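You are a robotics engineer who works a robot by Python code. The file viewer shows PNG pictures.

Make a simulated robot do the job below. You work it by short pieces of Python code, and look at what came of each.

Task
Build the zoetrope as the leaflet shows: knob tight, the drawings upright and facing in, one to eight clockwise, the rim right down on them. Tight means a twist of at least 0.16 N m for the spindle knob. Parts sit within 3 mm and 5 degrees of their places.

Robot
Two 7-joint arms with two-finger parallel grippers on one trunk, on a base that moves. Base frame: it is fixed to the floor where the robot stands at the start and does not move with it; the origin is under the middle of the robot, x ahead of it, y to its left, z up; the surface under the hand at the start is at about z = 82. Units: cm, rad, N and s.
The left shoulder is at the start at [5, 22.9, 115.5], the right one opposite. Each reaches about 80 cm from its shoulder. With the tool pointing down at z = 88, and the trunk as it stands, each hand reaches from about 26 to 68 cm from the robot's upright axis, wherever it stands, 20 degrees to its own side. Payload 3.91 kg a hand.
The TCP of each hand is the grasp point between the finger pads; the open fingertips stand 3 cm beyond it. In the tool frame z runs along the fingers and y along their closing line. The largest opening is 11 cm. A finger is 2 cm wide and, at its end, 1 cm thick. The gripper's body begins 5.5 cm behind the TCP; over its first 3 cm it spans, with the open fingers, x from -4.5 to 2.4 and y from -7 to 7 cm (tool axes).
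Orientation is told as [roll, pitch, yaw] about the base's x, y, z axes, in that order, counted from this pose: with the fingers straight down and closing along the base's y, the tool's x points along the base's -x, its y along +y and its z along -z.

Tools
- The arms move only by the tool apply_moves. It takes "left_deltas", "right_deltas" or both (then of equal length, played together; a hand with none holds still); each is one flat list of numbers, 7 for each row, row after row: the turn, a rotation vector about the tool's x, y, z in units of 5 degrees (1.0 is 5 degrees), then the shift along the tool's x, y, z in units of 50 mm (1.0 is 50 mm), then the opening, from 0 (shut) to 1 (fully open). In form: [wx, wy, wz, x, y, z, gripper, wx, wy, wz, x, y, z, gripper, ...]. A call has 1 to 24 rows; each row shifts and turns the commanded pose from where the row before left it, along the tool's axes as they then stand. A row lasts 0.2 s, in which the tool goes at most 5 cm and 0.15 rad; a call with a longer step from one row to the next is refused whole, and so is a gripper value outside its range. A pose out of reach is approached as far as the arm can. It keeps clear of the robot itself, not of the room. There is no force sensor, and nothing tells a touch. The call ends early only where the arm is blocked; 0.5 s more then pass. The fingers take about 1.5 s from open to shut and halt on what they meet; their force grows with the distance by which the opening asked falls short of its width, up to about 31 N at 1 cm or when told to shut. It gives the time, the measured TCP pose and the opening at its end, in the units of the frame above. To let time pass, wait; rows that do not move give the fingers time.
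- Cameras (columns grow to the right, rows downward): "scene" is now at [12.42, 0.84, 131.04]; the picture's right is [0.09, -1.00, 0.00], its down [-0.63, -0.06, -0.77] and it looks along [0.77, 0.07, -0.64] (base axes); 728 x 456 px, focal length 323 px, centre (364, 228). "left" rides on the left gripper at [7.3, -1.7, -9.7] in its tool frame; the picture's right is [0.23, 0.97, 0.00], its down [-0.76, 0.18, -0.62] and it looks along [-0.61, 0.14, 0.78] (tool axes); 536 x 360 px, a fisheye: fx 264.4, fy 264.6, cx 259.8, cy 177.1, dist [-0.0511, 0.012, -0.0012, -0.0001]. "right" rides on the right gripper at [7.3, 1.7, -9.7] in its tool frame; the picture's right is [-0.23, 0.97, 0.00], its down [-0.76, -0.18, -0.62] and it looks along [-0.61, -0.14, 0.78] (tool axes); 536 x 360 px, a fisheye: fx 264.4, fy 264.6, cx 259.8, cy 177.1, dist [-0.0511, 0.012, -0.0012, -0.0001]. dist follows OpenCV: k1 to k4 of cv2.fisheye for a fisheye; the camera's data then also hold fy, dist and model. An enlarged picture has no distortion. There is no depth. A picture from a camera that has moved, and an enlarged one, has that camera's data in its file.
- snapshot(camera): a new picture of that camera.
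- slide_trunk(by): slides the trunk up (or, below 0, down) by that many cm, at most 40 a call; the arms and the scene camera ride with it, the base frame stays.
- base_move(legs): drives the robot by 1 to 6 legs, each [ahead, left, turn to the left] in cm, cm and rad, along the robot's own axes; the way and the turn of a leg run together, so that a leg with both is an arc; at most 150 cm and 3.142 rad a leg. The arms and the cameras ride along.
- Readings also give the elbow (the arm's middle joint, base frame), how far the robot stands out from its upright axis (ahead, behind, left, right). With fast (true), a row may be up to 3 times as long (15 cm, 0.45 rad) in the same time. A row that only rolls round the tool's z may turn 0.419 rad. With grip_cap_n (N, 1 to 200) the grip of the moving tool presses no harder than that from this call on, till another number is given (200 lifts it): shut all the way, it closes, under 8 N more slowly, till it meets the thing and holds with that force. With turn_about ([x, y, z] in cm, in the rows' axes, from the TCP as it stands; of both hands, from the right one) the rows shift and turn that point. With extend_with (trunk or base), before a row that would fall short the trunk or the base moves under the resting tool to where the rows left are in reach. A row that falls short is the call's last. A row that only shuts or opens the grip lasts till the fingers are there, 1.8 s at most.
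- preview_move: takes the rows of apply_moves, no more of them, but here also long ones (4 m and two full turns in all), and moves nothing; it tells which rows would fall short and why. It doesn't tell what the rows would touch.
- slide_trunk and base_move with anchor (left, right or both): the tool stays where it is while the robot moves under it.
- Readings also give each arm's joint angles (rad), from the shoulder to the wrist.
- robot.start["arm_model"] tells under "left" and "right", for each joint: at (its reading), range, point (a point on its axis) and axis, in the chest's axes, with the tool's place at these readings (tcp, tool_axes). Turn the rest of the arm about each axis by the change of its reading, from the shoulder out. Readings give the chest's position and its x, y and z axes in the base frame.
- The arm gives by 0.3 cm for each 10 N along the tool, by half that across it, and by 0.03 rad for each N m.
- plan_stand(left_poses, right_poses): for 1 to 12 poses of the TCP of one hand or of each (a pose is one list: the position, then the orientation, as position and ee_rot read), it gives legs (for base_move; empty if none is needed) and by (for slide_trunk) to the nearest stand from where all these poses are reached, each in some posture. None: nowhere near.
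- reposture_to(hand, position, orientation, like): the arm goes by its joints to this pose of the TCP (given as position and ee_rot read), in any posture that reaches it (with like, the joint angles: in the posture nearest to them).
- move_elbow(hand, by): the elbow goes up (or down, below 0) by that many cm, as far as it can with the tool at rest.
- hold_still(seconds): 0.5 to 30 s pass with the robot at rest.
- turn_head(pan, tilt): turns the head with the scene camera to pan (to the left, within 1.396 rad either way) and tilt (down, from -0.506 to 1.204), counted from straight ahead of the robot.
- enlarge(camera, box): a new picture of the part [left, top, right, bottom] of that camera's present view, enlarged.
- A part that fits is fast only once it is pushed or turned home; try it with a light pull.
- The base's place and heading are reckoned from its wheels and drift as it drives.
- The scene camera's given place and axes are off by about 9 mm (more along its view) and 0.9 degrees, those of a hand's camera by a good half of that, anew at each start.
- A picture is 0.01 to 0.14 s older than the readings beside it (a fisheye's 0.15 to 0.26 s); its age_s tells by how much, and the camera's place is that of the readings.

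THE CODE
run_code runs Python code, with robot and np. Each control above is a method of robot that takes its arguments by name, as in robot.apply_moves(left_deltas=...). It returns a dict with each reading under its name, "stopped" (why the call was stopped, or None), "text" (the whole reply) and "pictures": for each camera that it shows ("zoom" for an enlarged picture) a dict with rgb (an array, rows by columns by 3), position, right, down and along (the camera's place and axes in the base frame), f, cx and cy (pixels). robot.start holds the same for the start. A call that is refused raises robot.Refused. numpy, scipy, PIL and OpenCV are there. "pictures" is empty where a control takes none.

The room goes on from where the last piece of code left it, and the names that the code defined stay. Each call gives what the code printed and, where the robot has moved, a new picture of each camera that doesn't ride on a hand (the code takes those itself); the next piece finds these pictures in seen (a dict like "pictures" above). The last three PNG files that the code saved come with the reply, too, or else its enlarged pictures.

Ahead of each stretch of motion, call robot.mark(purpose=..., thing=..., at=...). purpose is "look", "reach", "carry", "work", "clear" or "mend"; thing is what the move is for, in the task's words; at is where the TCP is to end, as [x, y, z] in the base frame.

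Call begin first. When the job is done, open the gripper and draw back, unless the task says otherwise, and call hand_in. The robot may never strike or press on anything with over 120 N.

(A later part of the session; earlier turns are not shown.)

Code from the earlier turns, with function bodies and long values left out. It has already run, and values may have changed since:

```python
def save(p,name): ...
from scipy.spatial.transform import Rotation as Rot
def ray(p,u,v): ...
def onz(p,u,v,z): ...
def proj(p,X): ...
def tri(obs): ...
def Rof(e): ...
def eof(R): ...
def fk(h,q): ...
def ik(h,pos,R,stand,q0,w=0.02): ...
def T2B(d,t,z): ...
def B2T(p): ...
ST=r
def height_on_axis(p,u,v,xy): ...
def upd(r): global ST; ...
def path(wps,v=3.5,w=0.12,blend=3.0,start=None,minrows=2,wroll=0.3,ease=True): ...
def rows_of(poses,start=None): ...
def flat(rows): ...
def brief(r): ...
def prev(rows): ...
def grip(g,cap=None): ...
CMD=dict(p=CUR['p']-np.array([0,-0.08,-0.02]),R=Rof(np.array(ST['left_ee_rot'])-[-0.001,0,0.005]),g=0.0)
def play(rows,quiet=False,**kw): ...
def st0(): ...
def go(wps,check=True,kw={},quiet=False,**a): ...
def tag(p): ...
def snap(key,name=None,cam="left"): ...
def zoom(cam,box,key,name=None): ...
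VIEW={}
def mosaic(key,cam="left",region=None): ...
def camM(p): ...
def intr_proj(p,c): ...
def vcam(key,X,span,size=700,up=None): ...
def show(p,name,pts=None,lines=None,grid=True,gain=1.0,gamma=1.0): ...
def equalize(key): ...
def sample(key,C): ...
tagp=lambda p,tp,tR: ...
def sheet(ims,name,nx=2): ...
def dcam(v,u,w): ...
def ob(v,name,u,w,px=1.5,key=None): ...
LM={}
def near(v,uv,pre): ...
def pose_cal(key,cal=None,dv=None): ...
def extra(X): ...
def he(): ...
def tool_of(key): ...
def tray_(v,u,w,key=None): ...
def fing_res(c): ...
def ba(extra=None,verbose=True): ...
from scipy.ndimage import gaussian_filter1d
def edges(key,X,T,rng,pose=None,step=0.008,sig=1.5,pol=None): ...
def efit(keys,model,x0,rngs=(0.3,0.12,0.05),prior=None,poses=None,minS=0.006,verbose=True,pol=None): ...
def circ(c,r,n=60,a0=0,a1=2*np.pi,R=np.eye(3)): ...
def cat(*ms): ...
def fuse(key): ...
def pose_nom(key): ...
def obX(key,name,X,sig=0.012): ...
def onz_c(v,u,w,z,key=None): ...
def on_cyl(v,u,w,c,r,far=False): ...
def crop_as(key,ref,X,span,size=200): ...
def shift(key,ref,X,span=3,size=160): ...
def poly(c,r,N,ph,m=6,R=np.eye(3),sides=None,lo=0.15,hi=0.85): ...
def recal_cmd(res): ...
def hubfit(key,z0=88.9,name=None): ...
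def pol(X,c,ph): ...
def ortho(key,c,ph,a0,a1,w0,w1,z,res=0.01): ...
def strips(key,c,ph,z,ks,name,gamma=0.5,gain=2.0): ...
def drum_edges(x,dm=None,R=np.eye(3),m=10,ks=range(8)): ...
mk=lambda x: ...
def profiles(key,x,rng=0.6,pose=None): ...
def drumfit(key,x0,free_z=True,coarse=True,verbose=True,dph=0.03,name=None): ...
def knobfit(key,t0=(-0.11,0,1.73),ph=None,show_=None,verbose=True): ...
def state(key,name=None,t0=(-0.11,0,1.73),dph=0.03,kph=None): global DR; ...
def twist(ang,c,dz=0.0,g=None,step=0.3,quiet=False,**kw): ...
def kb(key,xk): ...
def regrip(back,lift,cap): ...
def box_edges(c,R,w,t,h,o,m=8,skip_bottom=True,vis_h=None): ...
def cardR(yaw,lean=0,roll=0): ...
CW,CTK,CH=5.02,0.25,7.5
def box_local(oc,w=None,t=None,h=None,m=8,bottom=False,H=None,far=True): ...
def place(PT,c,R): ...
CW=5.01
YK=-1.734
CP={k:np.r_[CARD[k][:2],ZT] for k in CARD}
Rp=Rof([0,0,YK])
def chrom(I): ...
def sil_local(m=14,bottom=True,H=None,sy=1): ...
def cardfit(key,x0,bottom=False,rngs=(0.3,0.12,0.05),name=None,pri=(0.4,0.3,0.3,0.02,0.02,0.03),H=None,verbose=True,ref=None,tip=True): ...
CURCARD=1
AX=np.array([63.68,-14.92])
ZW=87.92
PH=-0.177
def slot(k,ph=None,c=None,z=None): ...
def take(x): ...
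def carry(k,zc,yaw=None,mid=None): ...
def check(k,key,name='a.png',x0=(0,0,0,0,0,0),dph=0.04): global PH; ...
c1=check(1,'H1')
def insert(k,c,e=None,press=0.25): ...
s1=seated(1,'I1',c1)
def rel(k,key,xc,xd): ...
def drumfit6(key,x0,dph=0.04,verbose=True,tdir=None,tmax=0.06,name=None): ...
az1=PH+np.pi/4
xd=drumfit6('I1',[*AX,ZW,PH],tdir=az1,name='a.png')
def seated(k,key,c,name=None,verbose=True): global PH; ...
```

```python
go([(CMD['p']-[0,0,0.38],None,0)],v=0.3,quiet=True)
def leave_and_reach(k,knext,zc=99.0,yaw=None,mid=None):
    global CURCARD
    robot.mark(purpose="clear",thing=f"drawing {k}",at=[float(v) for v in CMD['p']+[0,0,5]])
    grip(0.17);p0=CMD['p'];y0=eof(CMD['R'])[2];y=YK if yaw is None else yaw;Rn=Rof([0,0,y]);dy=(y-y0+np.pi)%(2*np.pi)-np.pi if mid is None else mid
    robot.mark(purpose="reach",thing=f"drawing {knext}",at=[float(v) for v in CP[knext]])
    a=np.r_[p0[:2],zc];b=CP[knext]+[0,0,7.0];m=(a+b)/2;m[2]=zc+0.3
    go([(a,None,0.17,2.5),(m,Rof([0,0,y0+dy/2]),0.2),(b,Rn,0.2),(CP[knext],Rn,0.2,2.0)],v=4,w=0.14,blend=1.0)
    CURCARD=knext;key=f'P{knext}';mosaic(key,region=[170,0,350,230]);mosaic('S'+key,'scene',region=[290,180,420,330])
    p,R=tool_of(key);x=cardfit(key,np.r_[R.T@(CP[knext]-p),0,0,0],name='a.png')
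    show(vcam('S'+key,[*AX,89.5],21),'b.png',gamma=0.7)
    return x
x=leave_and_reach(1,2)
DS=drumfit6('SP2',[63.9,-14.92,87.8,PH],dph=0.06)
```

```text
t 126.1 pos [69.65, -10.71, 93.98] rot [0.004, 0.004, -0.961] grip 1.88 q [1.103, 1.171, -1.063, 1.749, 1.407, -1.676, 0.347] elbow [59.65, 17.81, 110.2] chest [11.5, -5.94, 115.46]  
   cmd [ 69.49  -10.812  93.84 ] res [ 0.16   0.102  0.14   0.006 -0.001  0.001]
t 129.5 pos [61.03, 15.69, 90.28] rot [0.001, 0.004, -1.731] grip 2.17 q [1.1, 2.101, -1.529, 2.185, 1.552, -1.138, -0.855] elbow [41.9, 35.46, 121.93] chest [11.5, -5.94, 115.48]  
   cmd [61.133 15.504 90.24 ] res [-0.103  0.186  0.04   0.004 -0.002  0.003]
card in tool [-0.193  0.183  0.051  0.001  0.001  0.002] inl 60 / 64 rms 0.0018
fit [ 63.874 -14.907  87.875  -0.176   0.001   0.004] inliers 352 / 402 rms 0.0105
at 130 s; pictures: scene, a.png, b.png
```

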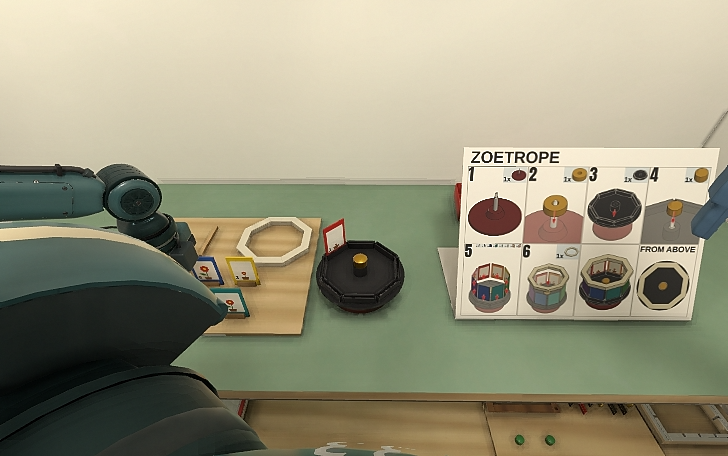

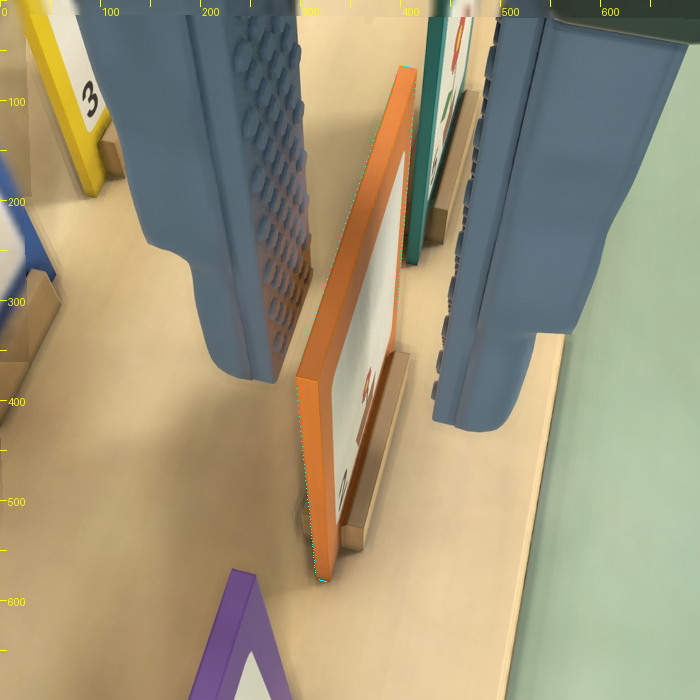

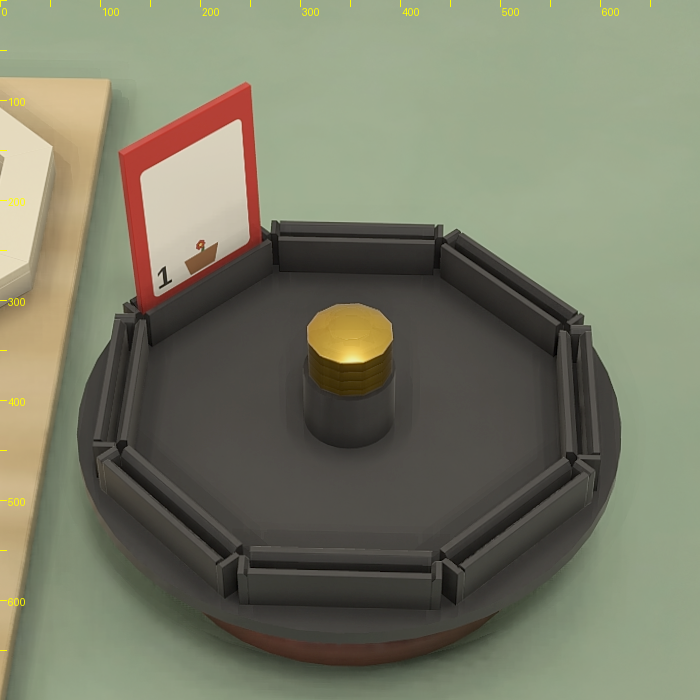

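```python
for k in range(3,9): CP[k]=CP[k]+Rp@[-0.12,0.17,0.08]
def check(k,key,name='a.png',x0=(0,0,0,0,0,0),dph=0.04,sname='b.png'):
    global PH
    mosaic(key,region=[60,0,460,250]);p,R=tool_of(key)
    xc=cardfit(key,x0,bottom=True,rngs=(0.2,0.1,0.05))
    xd=drumfit6(key,[*AX,ZW,PH],dph=dph);PH=xd[3];e,rv,Rsl,S=rel(k,key,xc,xd)
    print('card foot minus slot (along, outward, down)',e,'tilt',rv)
    show(vcam(key,S+[0,0,2.0],12),name,gamma=0.6,lines=[drum_edges(xd,m=25,R=Rot.from_rotvec([xd[4],xd[5],0]).as_matrix())[0],p+(xc[:3]+sil_local(40)[0]@Rot.from_rotvec(xc[3:]).as_matrix().T)@R.T])
    mosaic('S'+key,'scene',region=[290,200,420,330]);show(vcam('S'+key,slot(k)[0]+[0,0,1],11),sname,gamma=0.6)
    return dict(e=e,rv=rv,Rsl=Rsl,xc=xc,xd=xd)
take(x)
carry(2,102.6)
c2=check(2,'H2')
```

```text
t 130.8 pos [61.25, 15.33, 90.04] rot [0.0, 0.003, -1.73] grip 0.18 q [1.098, 2.089, -1.525, 2.178, 1.55, -1.14, -0.848] elbow [42.03, 34.8, 121.91] chest [11.5, -5.94, 115.48]  
   cmd [61.282 15.284 90.189] res [-0.032  0.046 -0.149  0.003 -0.     0.006]
t 134.8 pos [70.65, -16.12, 96.29] rot [0.0, 0.006, -1.738] grip 0.15 q [1.23, 0.991, -1.108, 1.587, 1.388, -1.751, -0.419] elbow [61.38, 11.87, 110.31] chest [11.6, -6.0, 115.69]  
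   cmd [ 70.607 -16.147  96.12 ] res [ 0.043  0.027  0.17   0.006 -0.001  0.008]
card in tool [ 4.006 -1.461 -8.626 -0.1   -0.244  0.004] inl 22 / 39 rms 0.0033
fit [ 63.669 -14.967  87.941  -0.174   0.002   0.003] inliers 323 / 402 rms 0.0096
card foot minus slot (along, outward, down) [ 2.194 -0.713 -9.698] tilt [-0.101 -0.24  -0.001]
at 135 s; pictures: scene, a.png, b.png
```

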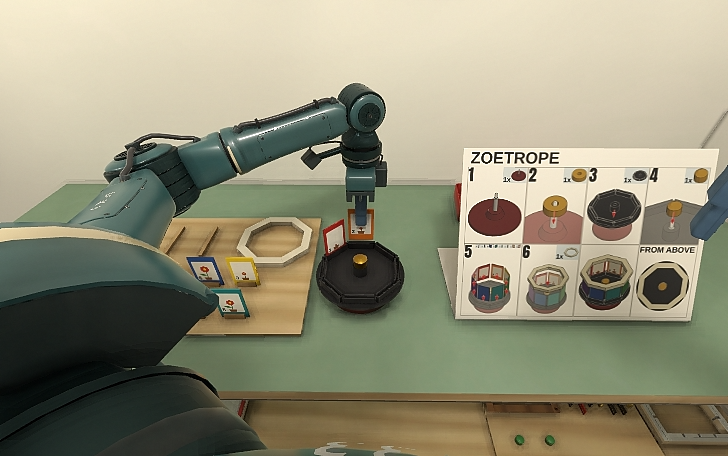

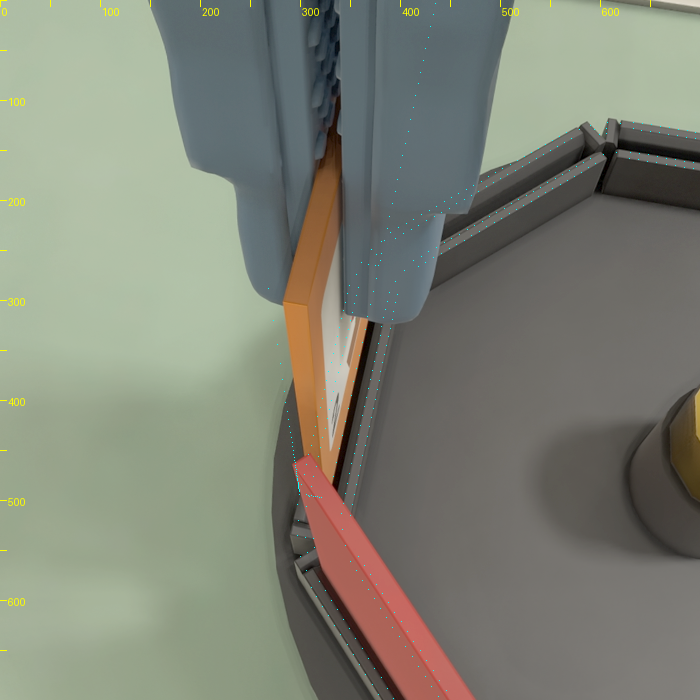

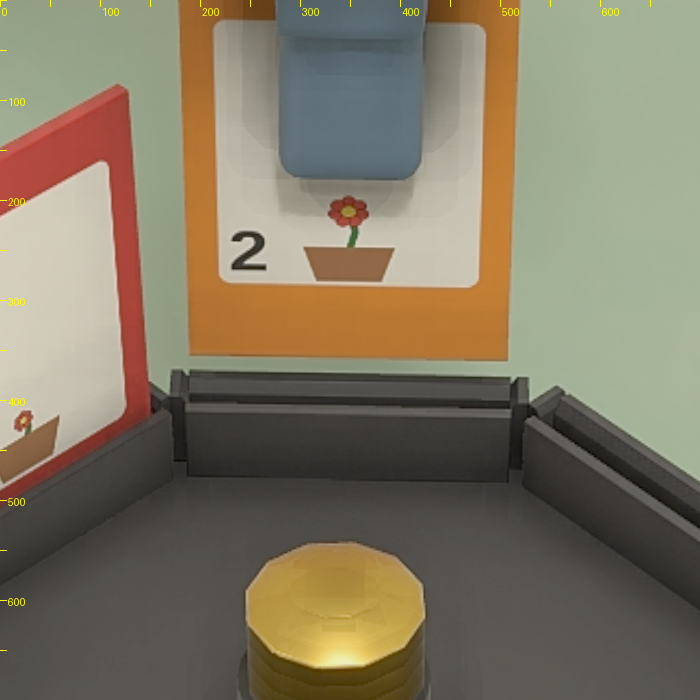

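```python
def heldfit(key,x0=(0,0.01,0,0.001,-0.001,0.001),verbose=True):
    """held card from its upper near corner: only y, and the place along the line of sight's normal, are free"""
    p,R=tool_of(key);hp,hR=he();x0=np.array(x0,float);x=x0.copy();w,t=CW,CTK
    u=np.linspace(0,1,12)[:,None];E=[(np.array([1.5,t/2,0])*(1-u)+np.array([2.4,t/2,0])*u,[1,0,0]),(np.array([w/2,t/2,0.2])*(1-u)+np.array([w/2,t/2,2.5])*u,[0,0,1]),
       (np.array([w/2,-t/3,0])*(1-u)+np.array([w/2,t/3,0])*u,[0,1,0])]
    P=np.concatenate([e[0] for e in E]);T=np.concatenate([np.tile(e[1],(12,1)) for e in E]).astype(float)
    mod=lambda y,k:place((P,T),p+R@y[:3],R@Rot.from_rotvec(x0[3:]).as_matrix())
    y=efit(key,mod,x0[:3],rngs=(0.1,0.05),prior=lambda y:(y-x0[:3])/[0.03,0.01,0.1],minS=0.001,verbose=False)
    if verbose: print('held',y)
    return np.r_[y,x0[3:]]
print(heldfit('H1',np.r_[-0.0,0.01,0,0.001,-0.001,0.001]),c1['xc'])
xc=heldfit('H2');e,rv,Rsl,S=rel(2,'H2',xc,c2['xd']);print(e,rv);c2.update(e=e,rv=rv,Rsl=Rsl,xc=xc)
```

```text
held [-0.075  0.009 -0.068]
[-0.075  0.009 -0.068  0.001 -0.001  0.001] [-0.073  0.01  -0.042  0.001 -0.001  0.001]
held [ 0.001  0.013 -0.064]
[ 0.019  0.032 -0.873] [ 0.001  0.002 -0.005]
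at 135 s; pictures: none, as the robot has not moved
```

```python
def insert(k,c,e=None,press=0.15):
    e=c['e'] if e is None else np.array(e);Rs_=Rof([0,0,eof(c['Rsl'])[2]]);q=CMD['p']-Rs_@[e[0],e[1],0];Q=CMD['R']@Rot.from_rotvec([0,0,-c['rv'][2]]).as_matrix();h=-e[2]
    robot.mark(purpose="work",thing=f"drawing {k}",at=[float(v) for v in q-[0,0,h+1.38]])
    return go([(q-[0,0,0.35],Q,0,0.4),(q-[0,0,h+1.38+press],Q,0,0.5)],v=0.5,blend=0.1)
def seated(k,key,c,name=None):
    global PH
    mosaic(key,region=[60,0,460,250]);VIEW[key]['full']['contact']=True;p,R=tool_of(key)
    xc=heldfit(key,c['xc']);xd=drumfit6(key,[*AX,ZW,PH],tdir=PH+np.pi/4*(2-k));PH=xd[3];e,rv,Rsl,S=rel(k,key,xc,xd)
    print('card foot minus slot mouth (along, outward, down)',e,'tilt',rv)
    if name: show(vcam(key,S+[0,0,2.0],12),name,gamma=0.6,lines=[drum_edges(xd,m=25,R=Rot.from_rotvec([xd[4],xd[5],0]).as_matrix())[0]])
    return dict(e=e,rv=rv,Rsl=Rsl,xc=xc,xd=xd,ok=(e[2]>1.25 and abs(e[1])<0.12 and abs(e[0])<0.2 and abs(xc[2]-c['xc'][2])<0.15))
def check(k,key,name='a.png',dph=0.04,sname='b.png'):
    global PH
    mosaic(key,region=[60,0,460,250]);p,R=tool_of(key)
    xc=heldfit(key)
    xd=drumfit6(key,[*AX,ZW,PH],dph=dph);PH=xd[3];e,rv,Rsl,S=rel(k,key,xc,xd)
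    print('card foot minus slot (along, outward, down)',e,'tilt',rv)
    show(vcam(key,S+[0,0,2.0],12),name,gamma=0.6,lines=[drum_edges(xd,m=25,R=Rot.from_rotvec([xd[4],xd[5],0]).as_matrix())[0],p+(xc[:3]+sil_local(40)[0]@Rot.from_rotvec(xc[3:]).as_matrix().T)@R.T])
    mosaic('S'+key,'scene',region=[290,200,420,330]);show(vcam('S'+key,slot(k)[0]+[0,0,1],11),sname,gamma=0.6)
    return dict(e=e,rv=rv,Rsl=Rsl,xc=xc,xd=xd)
insert(2,c2);s=seated(2,'I2',c2,'c.png')
if s['ok']: x=leave_and_reach(2,3)
```

```text
t 136.5 pos [70.69, -16.28, 93.91] rot [-0.001, 0.004, -1.746] grip 0.15 q [1.225, 1.0, -1.166, 1.583, 1.388, -1.686, -0.428] elbow [61.32, 12.33, 110.08] chest [11.54, -5.95, 115.44]  
   cmd [ 70.573 -16.16   93.717] res [ 0.117 -0.12   0.193  0.004  0.     0.005]
held [ 0.005  0.014 -0.071]
fit [ 63.709 -14.968  87.907  -0.176   0.003   0.004] inliers 317 / 402 rms 0.0105
card foot minus slot mouth (along, outward, down) [-0.005  0.027  1.397] tilt [-0.003  0.     0.002]
t 137.0 pos [70.53, -16.13, 93.82] rot [-0.001, 0.004, -1.746] grip 1.88 q [1.222, 1.004, -1.166, 1.585, 1.388, -1.682, -0.429] elbow [61.2, 12.42, 109.93] chest [11.55, -5.95, 115.43]  
   cmd [ 70.573 -16.16   93.717] res [-0.043  0.03   0.103  0.004  0.     0.005]
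t 140.3 pos [67.6, 7.15, 90.25] rot [0.002, 0.002, -1.73] grip 2.27 q [0.979, 1.756, -1.265, 1.983, 1.552, -1.274, -0.7] elbow [50.78, 30.61, 118.16] chest [11.56, -5.95, 115.43]  
   cmd [67.534  7.019 90.16 ] res [ 0.066  0.131  0.09   0.002 -0.002  0.004]
card in tool [ 0.003 -0.093  0.155  0.003 -0.001  0.003] inl 59 / 64 rms 0.002
at 140 s; pictures: scene, c.png, a.png, b.png
```

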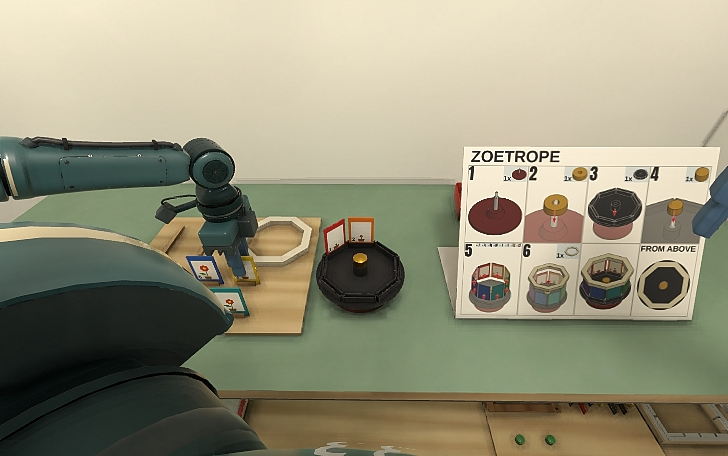

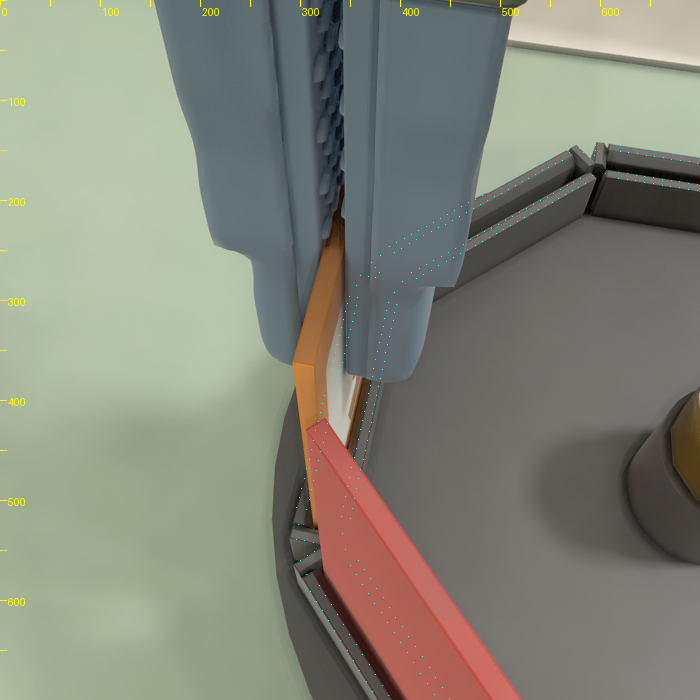

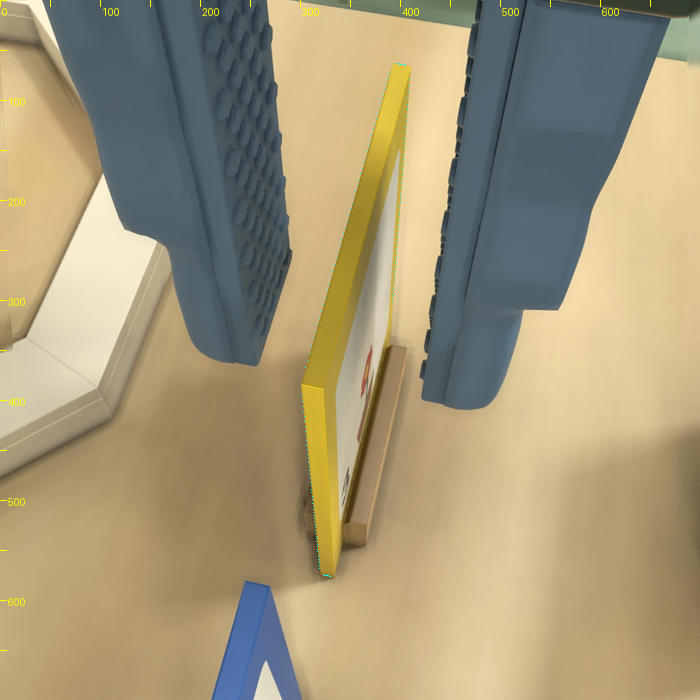

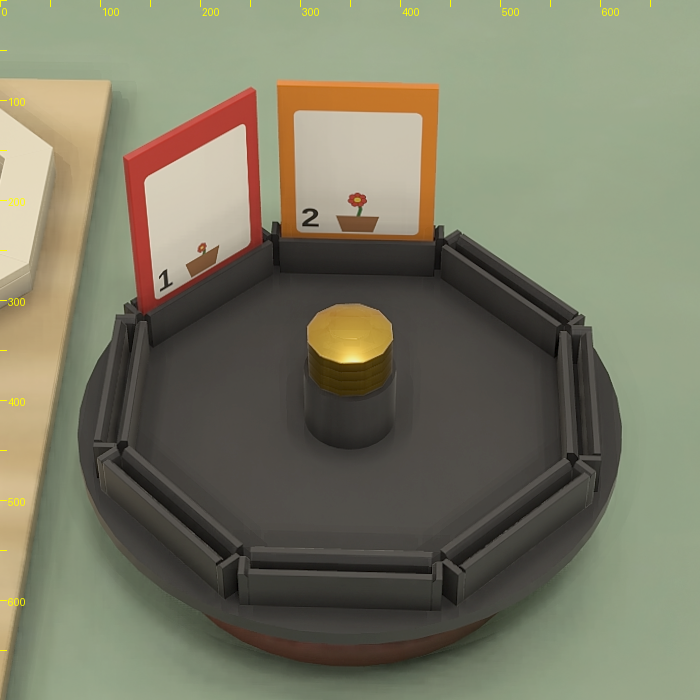

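```python
take(x)
carry(3,102.6)
c3=check(3,'H3')
```

```text
t 141.5 pos [67.37, 7.05, 90.11] rot [0.004, 0.001, -1.731] grip 0.17 q [0.976, 1.759, -1.269, 1.99, 1.548, -1.269, -0.696] elbow [50.67, 30.41, 118.17] chest [11.56, -5.95, 115.43]  
   cmd [67.443  7.037 90.005] res [-0.073  0.013  0.105  0.    -0.004  0.006]
t 145.2 pos [67.68, -20.64, 96.15] rot [-0.002, -0.005, -2.528] grip 0.17 q [1.342, 0.897, -1.251, 1.59, 1.433, -1.71, -1.084] elbow [62.02, 8.62, 111.23] chest [11.57, -5.93, 115.32]  
   cmd [ 67.704 -20.69   96.12 ] res [-0.024  0.05   0.03  -0.001  0.005  0.005]
held [-0.004  0.011 -0.121]
fit [ 63.602 -14.847  87.704  -0.176   0.001  -0.   ] inliers 328 / 402 rms 0.0105
card foot minus slot (along, outward, down) [-0.095  0.075 -1.057] tilt [ 0.001 -0.006 -0.003]
at 145 s; pictures: scene, a.png, b.png
```

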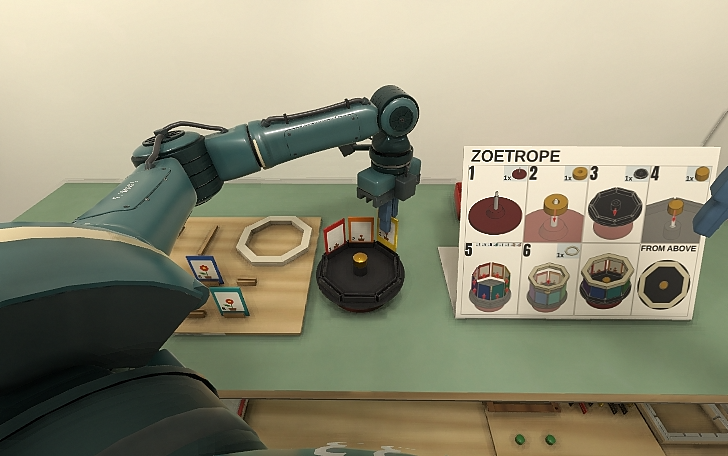

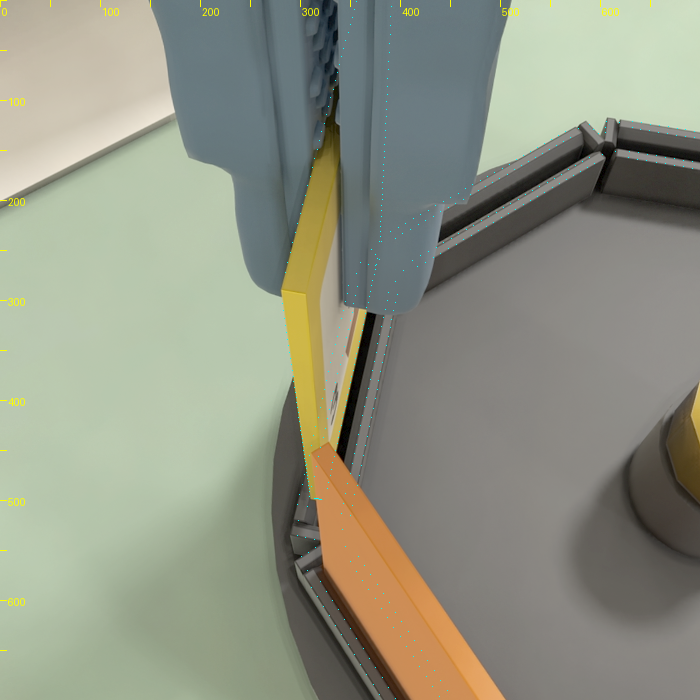

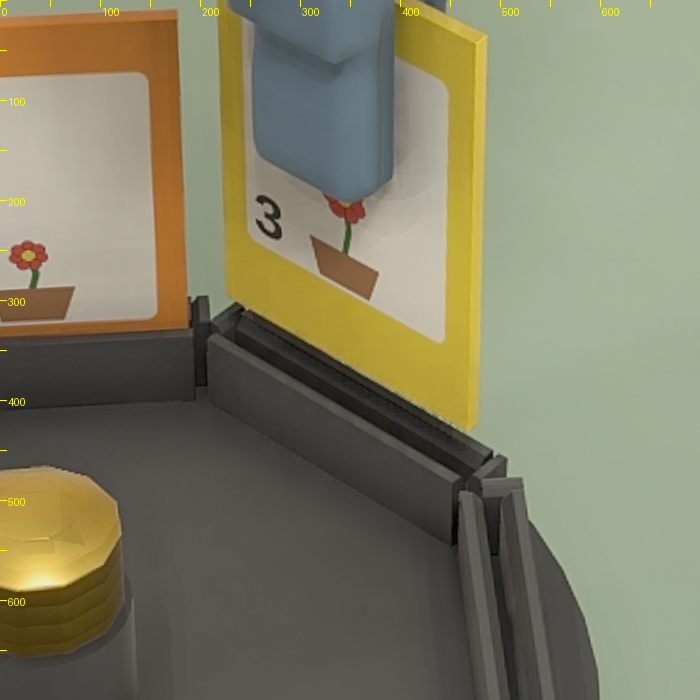

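```python
insert(3,c3);s=seated(3,'I3',c3,'c.png')
if s['ok']: x=leave_and_reach(3,4)
```

```text
t 147.1 pos [67.75, -20.54, 93.85] rot [0.001, 0.0, -2.532] grip 0.17 q [1.299, 0.899, -1.262, 1.585, 1.405, -1.662, -1.096] elbow [61.59, 8.68, 110.21] chest [11.53, -5.94, 115.33]  
   cmd [ 67.739 -20.575  93.533] res [ 0.011  0.035  0.317 -0.001 -0.001  0.004]
held [-0.019  0.008 -0.142]
fit [ 63.564 -15.005  88.013  -0.166   0.021   0.014] inliers 332 / 402 rms 0.0106
card foot minus slot mouth (along, outward, down) [0.042 0.004 1.363] tilt [-0.025 -0.005  0.01 ]
t 147.6 pos [67.93, -20.32, 93.6] rot [0.001, 0.0, -2.53] grip 1.86 q [1.293, 0.904, -1.264, 1.588, 1.403, -1.658, -1.096] elbow [62.01, 9.02, 109.96] chest [11.56, -5.93, 115.32]  
   cmd [ 67.739 -20.575  93.533] res [ 0.191  0.255  0.067 -0.001 -0.001  0.006]
t 152.6 pos [63.65, 29.6, 90.31] rot [0.0, 0.001, -1.731] grip 2.19 q [1.346, 2.265, -1.716, 1.84, 1.628, -1.227, -1.395] elbow [36.24, 37.21, 119.44] chest [11.65, -5.89, 115.56]  
   cmd [63.626 29.652 90.16 ] res [ 0.024 -0.052  0.15   0.001 -0.     0.003]
card in tool [-0.125 -0.04   0.027  0.001  0.002  0.002] inl 60 / 64 rms 0.0023
at 153 s; pictures: scene, c.png, a.png, b.png
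```

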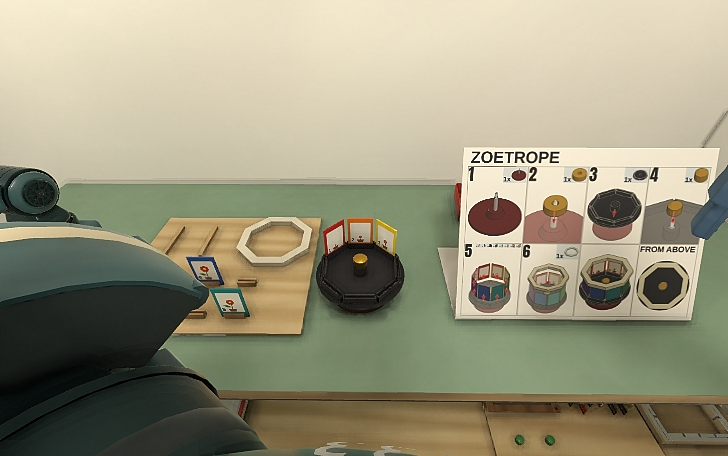

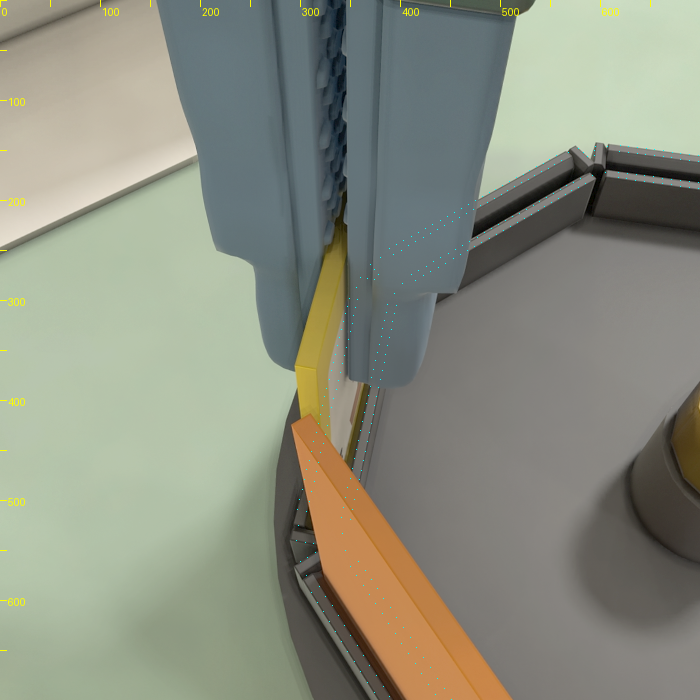

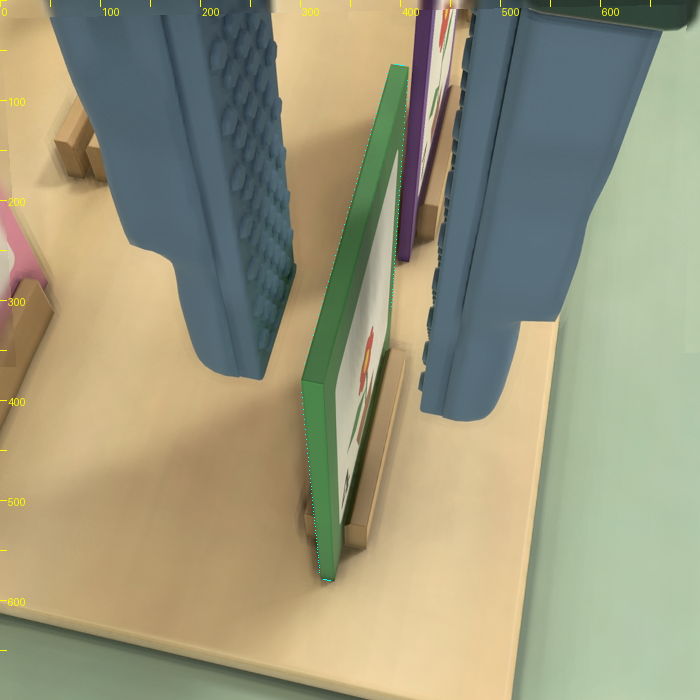

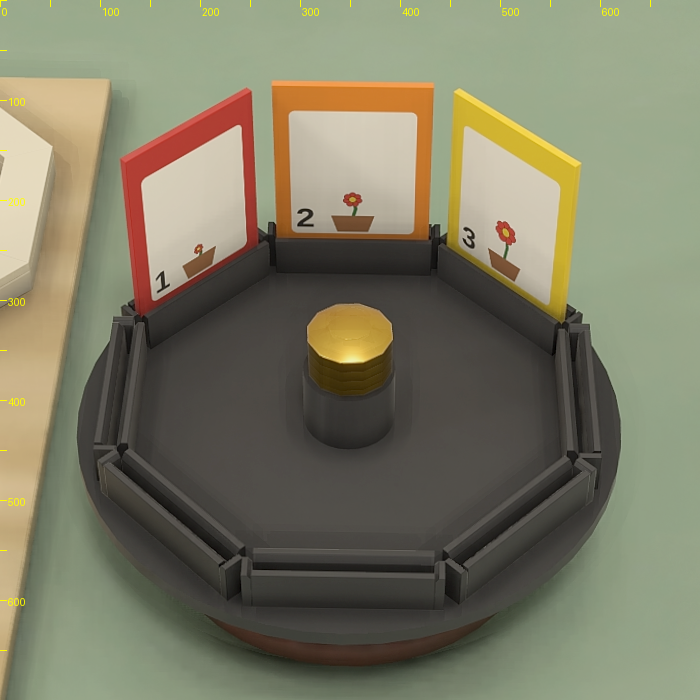

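```python
def upd_phase(key):
    global PH
    xs=drumfit6(key,[63.88,-14.91,87.85,PH],dph=0.06);PH=xs[3];return xs
upd_phase('SP4');take(x)
carry(4,102.6)
c4=check(4,'H4')
```

```text
fit [ 63.857 -14.9    87.87   -0.163   0.001   0.003] inliers 334 / 402 rms 0.0104
t 153.8 pos [63.42, 29.54, 90.37] rot [0.001, 0.001, -1.733] grip 0.15 q [1.346, 2.267, -1.719, 1.847, 1.625, -1.222, -1.391] elbow [36.3, 37.0, 119.57] chest [11.65, -5.89, 115.56]  
   cmd [63.566 29.535 90.133] res [-0.146  0.005  0.237  0.001 -0.001  0.003]
t 158.7 pos [62.57, -21.8, 96.18] rot [0.0, -0.003, 2.981] grip 0.15 q [1.361, 0.878, -1.292, 1.738, 1.459, -1.707, -1.684] elbow [61.97, 7.89, 111.2] chest [11.46, -6.02, 115.27]  
   cmd [ 62.542 -21.862  96.12 ] res [0.028 0.062 0.06  0.    0.003 0.002]
held [-0.039  0.007 -0.057]
fit [ 63.622 -14.859  87.767  -0.161  -0.     -0.002] inliers 332 / 402 rms 0.0106
card foot minus slot (along, outward, down) [ 0.012  0.065 -1.02 ] tilt [ 0.    -0.005  0.001]
at 159 s; pictures: scene, a.png, b.png
```

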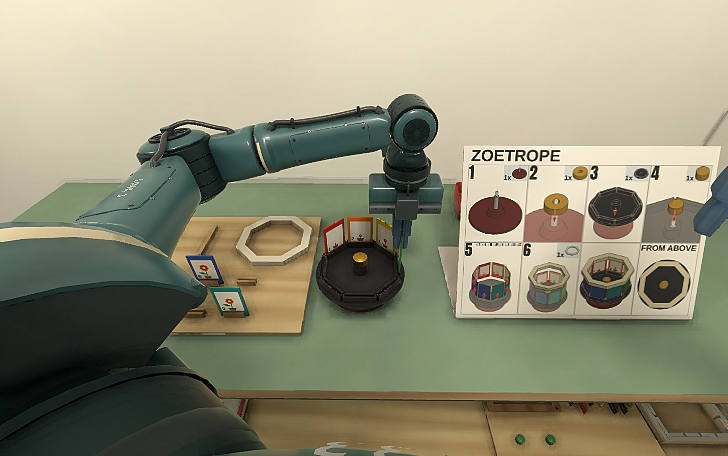

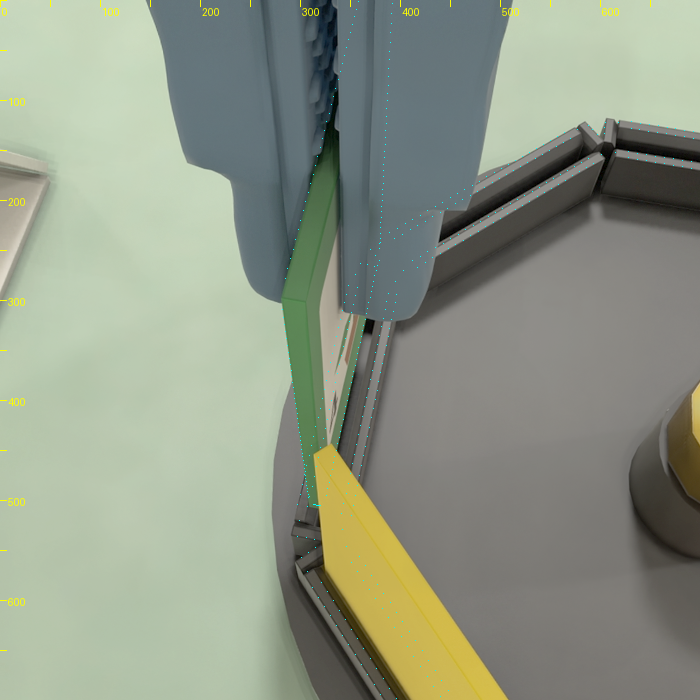

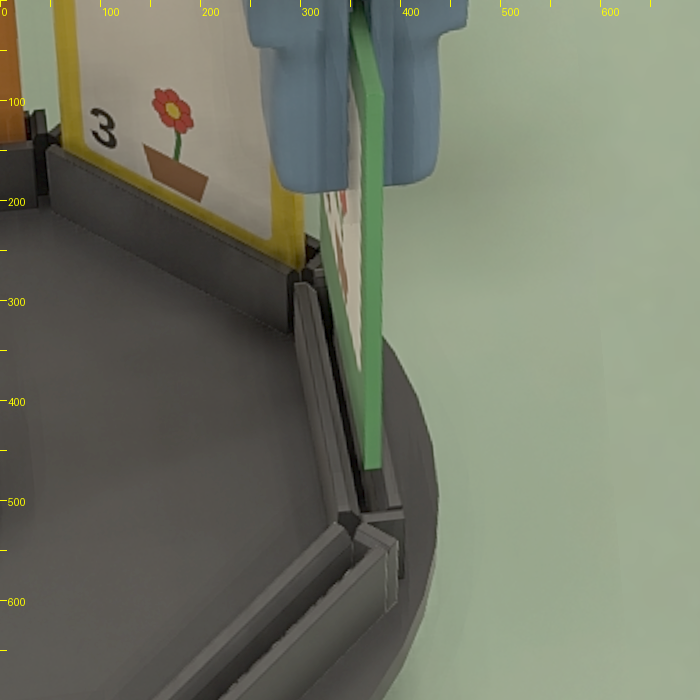

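```python
insert(4,c4,press=0.08);s=seated(4,'I4',c4,'c.png')
if s['ok']: x=leave_and_reach(4,5)
```

```text
t 160.6 pos [62.58, -21.88, 93.89] rot [0.002, -0.001, 2.981] grip 0.15 q [1.316, 0.88, -1.307, 1.737, 1.422, -1.66, -1.689] elbow [61.86, 8.05, 110.61] chest [11.42, -6.0, 115.28]  
   cmd [ 62.54  -21.796  93.64 ] res [ 0.04  -0.084  0.25  -0.002  0.001  0.001]
held [-0.036  0.008 -0.059]
fit [ 63.546 -14.981  88.037  -0.163   0.032  -0.005] inliers 319 / 402 rms 0.0108
card foot minus slot mouth (along, outward, down) [-0.02   0.004  1.359] tilt [-0.033 -0.001 -0.001]
t 161.1 pos [62.56, -21.74, 93.58] rot [0.0, -0.001, 2.981] grip 1.87 q [1.312, 0.883, -1.309, 1.74, 1.421, -1.656, -1.688] elbow [61.75, 8.23, 110.55] chest [11.45, -6.01, 115.27]  
   cmd [ 62.54  -21.796  93.64 ] res [ 0.02   0.056 -0.06   0.     0.001  0.001]
t 165.4 pos [60.06, 8.23, 90.43] rot [0.001, 0.0, -1.735] grip 2.19 q [1.171, 1.915, -1.501, 2.265, 1.473, -1.251, -0.579] elbow [46.85, 33.28, 118.7] chest [11.62, -5.95, 115.55]  
   cmd [60.112  8.227 90.16 ] res [-0.052  0.003  0.27  -0.    -0.001 -0.001]
card in tool [ 0.045 -0.082  0.143  0.001  0.002 -0.001] inl 62 / 64 rms 0.0012
at 165 s; pictures: scene, c.png, a.png, b.png
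```

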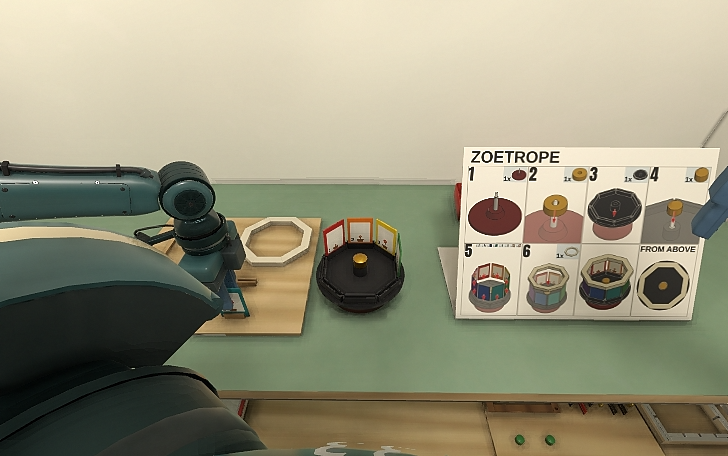

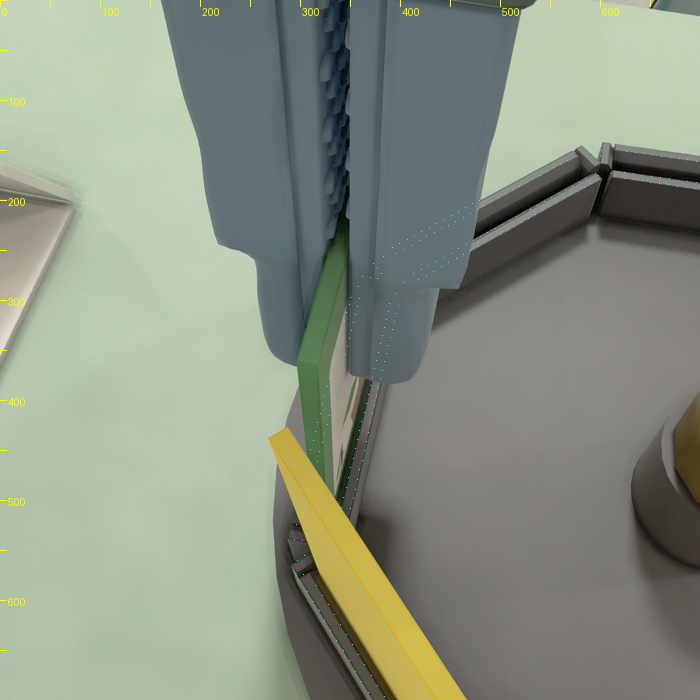

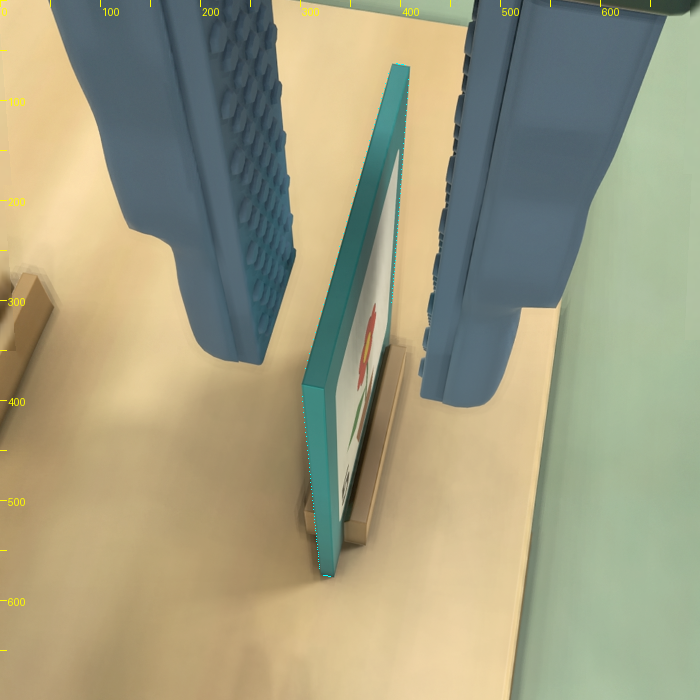

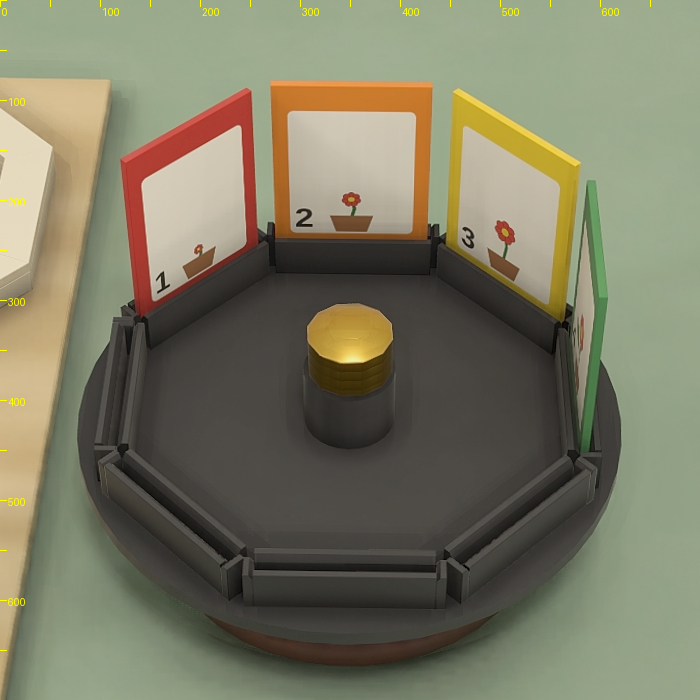

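```python
upd_phase('SP5');take(x)
carry(5,102.6)
c5=check(5,'H5')
```

```text
fit [ 63.89  -14.911  87.841  -0.158   0.001   0.002] inliers 307 / 402 rms 0.0106
t 167.3 pos [60.09, 8.38, 90.03] rot [0.002, 0.0, -1.734] grip 0.15 q [1.168, 1.916, -1.506, 2.265, 1.468, -1.241, -0.579] elbow [46.85, 33.28, 118.7] chest [11.62, -5.95, 115.55]  
   cmd [60.038  8.284 90.017] res [ 0.052  0.096  0.013 -0.    -0.002 -0.001]
t 173.4 pos [57.95, -19.03, 96.1] rot [-0.001, -0.002, 2.201] grip 0.15 q [1.311, 0.956, -1.274, 1.967, 1.468, -1.705, -2.318] elbow [61.64, 10.64, 111.35] chest [11.5, -6.03, 115.86]  
   cmd [ 57.984 -19.048  96.12 ] res [-0.034  0.018 -0.02   0.002  0.     0.003]
held [-0.07   0.009 -0.143]
fit [ 63.753 -14.808  87.709  -0.159  -0.003  -0.002] inliers 307 / 402 rms 0.0102
card foot minus slot (along, outward, down) [-0.059  0.166 -1.078] tilt [-0.    -0.006 -0.001]
at 173 s; pictures: scene, a.png, b.png
```

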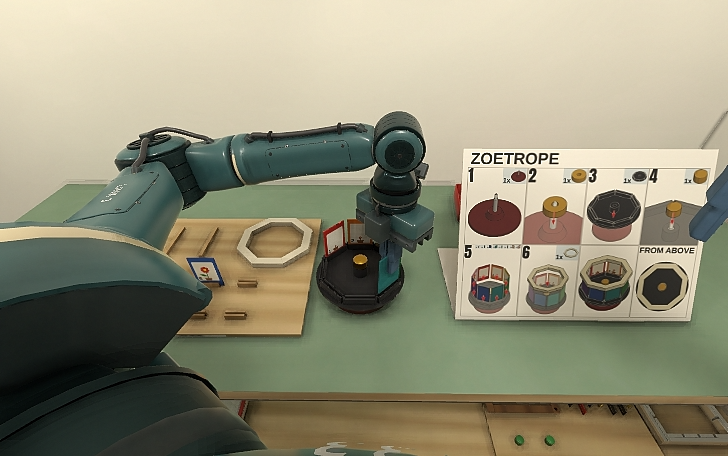

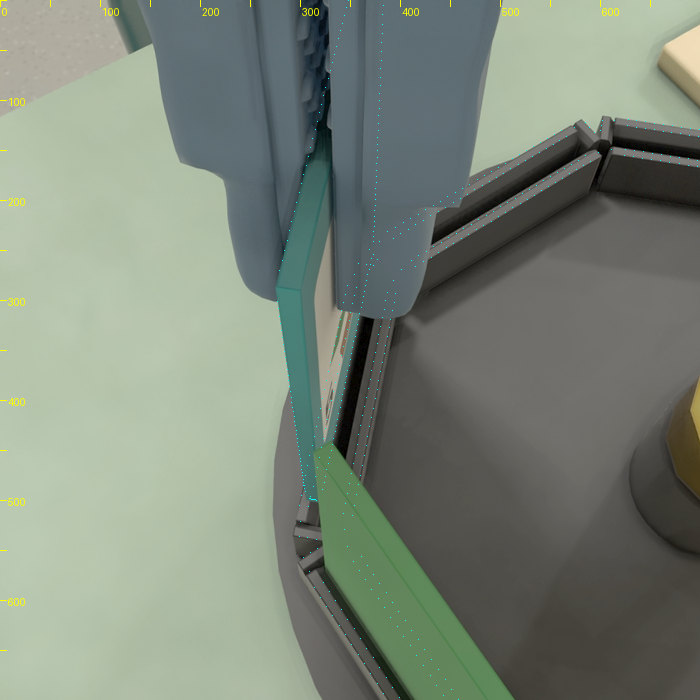

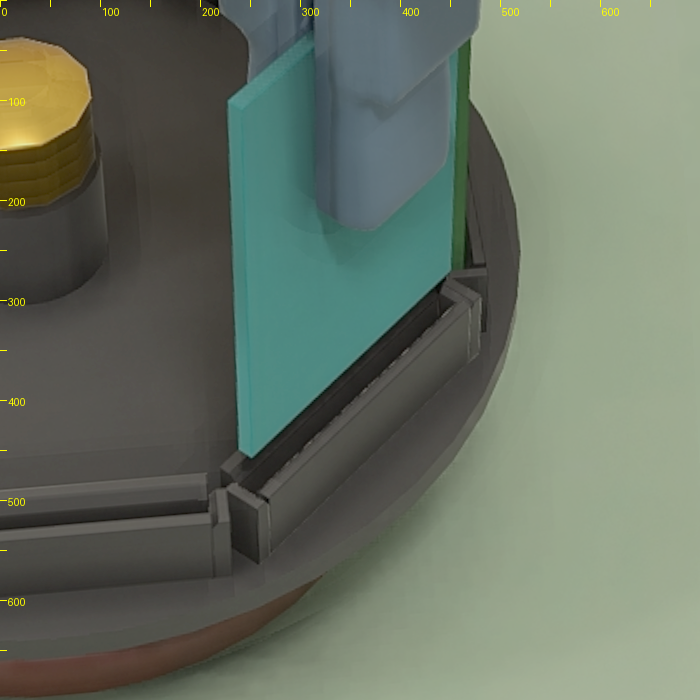

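```python
insert(5,c5,press=0.05);s=seated(5,'I5',c5,'c.png')
S,y=slot(6)
for dy in (+np.pi,-np.pi):
    y6=y+ (2*np.pi if dy>0 else 0)
    wps=[(np.r_[CMD['p'][:2],99],None,None),(CP[6]+[0,0,7],Rof([0,0,YK]),None),(CP[6],None,None),(CP[6]+[0,0,11],None,None),((CP[6]+S)/2*[1,1,0]+[0,0,102.5],Rof([0,0,(YK+y6)/2]),None),(np.r_[S[:2],102.5],Rof([0,0,y6]),None),(S+[0,0,6.1],None,None)]
    ps=[];Rr=CMD['R']
    for q,Q,_ in wps: Rr=Rr if Q is None else Q;ps.append((q,Rr,0.0))
    try: print(dy,robot.preview_move(left_deltas=flat(rows_of(ps,st0())))['text'])
    except Exception as e: print(e)
print([l for l in ST['text'].split('\n') if 'allow' in l])
```

```text
t 175.3 pos [58.14, -19.05, 93.68] rot [0.008, -0.001, 2.2] grip 0.15 q [1.264, 0.962, -1.293, 1.957, 1.424, -1.653, -2.335] elbow [61.54, 10.63, 110.4] chest [11.46, -6.05, 115.86]  
   cmd [ 58.153 -18.999  93.612] res [-0.013 -0.051  0.068 -0.004  0.007  0.003]
held [-0.084  0.006 -0.17 ]
fit [ 63.557 -14.916  87.953  -0.156   0.013  -0.019] inliers 301 / 402 rms 0.0108
card foot minus slot mouth (along, outward, down) [-0.029 -0.021  1.364] tilt [-0.027 -0.004  0.002]
3.141592653589793 left hand would fall short: row 6, 7 (row 6: joint 3, 7 at its end (1 is at the shoulder); short by 0.3 cm and 0.035 rad; another posture of the arm reaches the last pose; with extend_with the robot looks for a place from which the rows are in reach)
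-3.141592653589793 left hand would fall short: row 6, 7 (row 6: joint 6, 7 at its end (1 is at the shoulder); short by 0.7 cm and 0.07 rad; another posture of the arm reaches the last pose; with extend_with the robot looks for a place from which the rows are in reach)
["left joints allow a turn about the tool's z of: [0.524, -5.411]"]
at 175 s; pictures: scene, c.png
```

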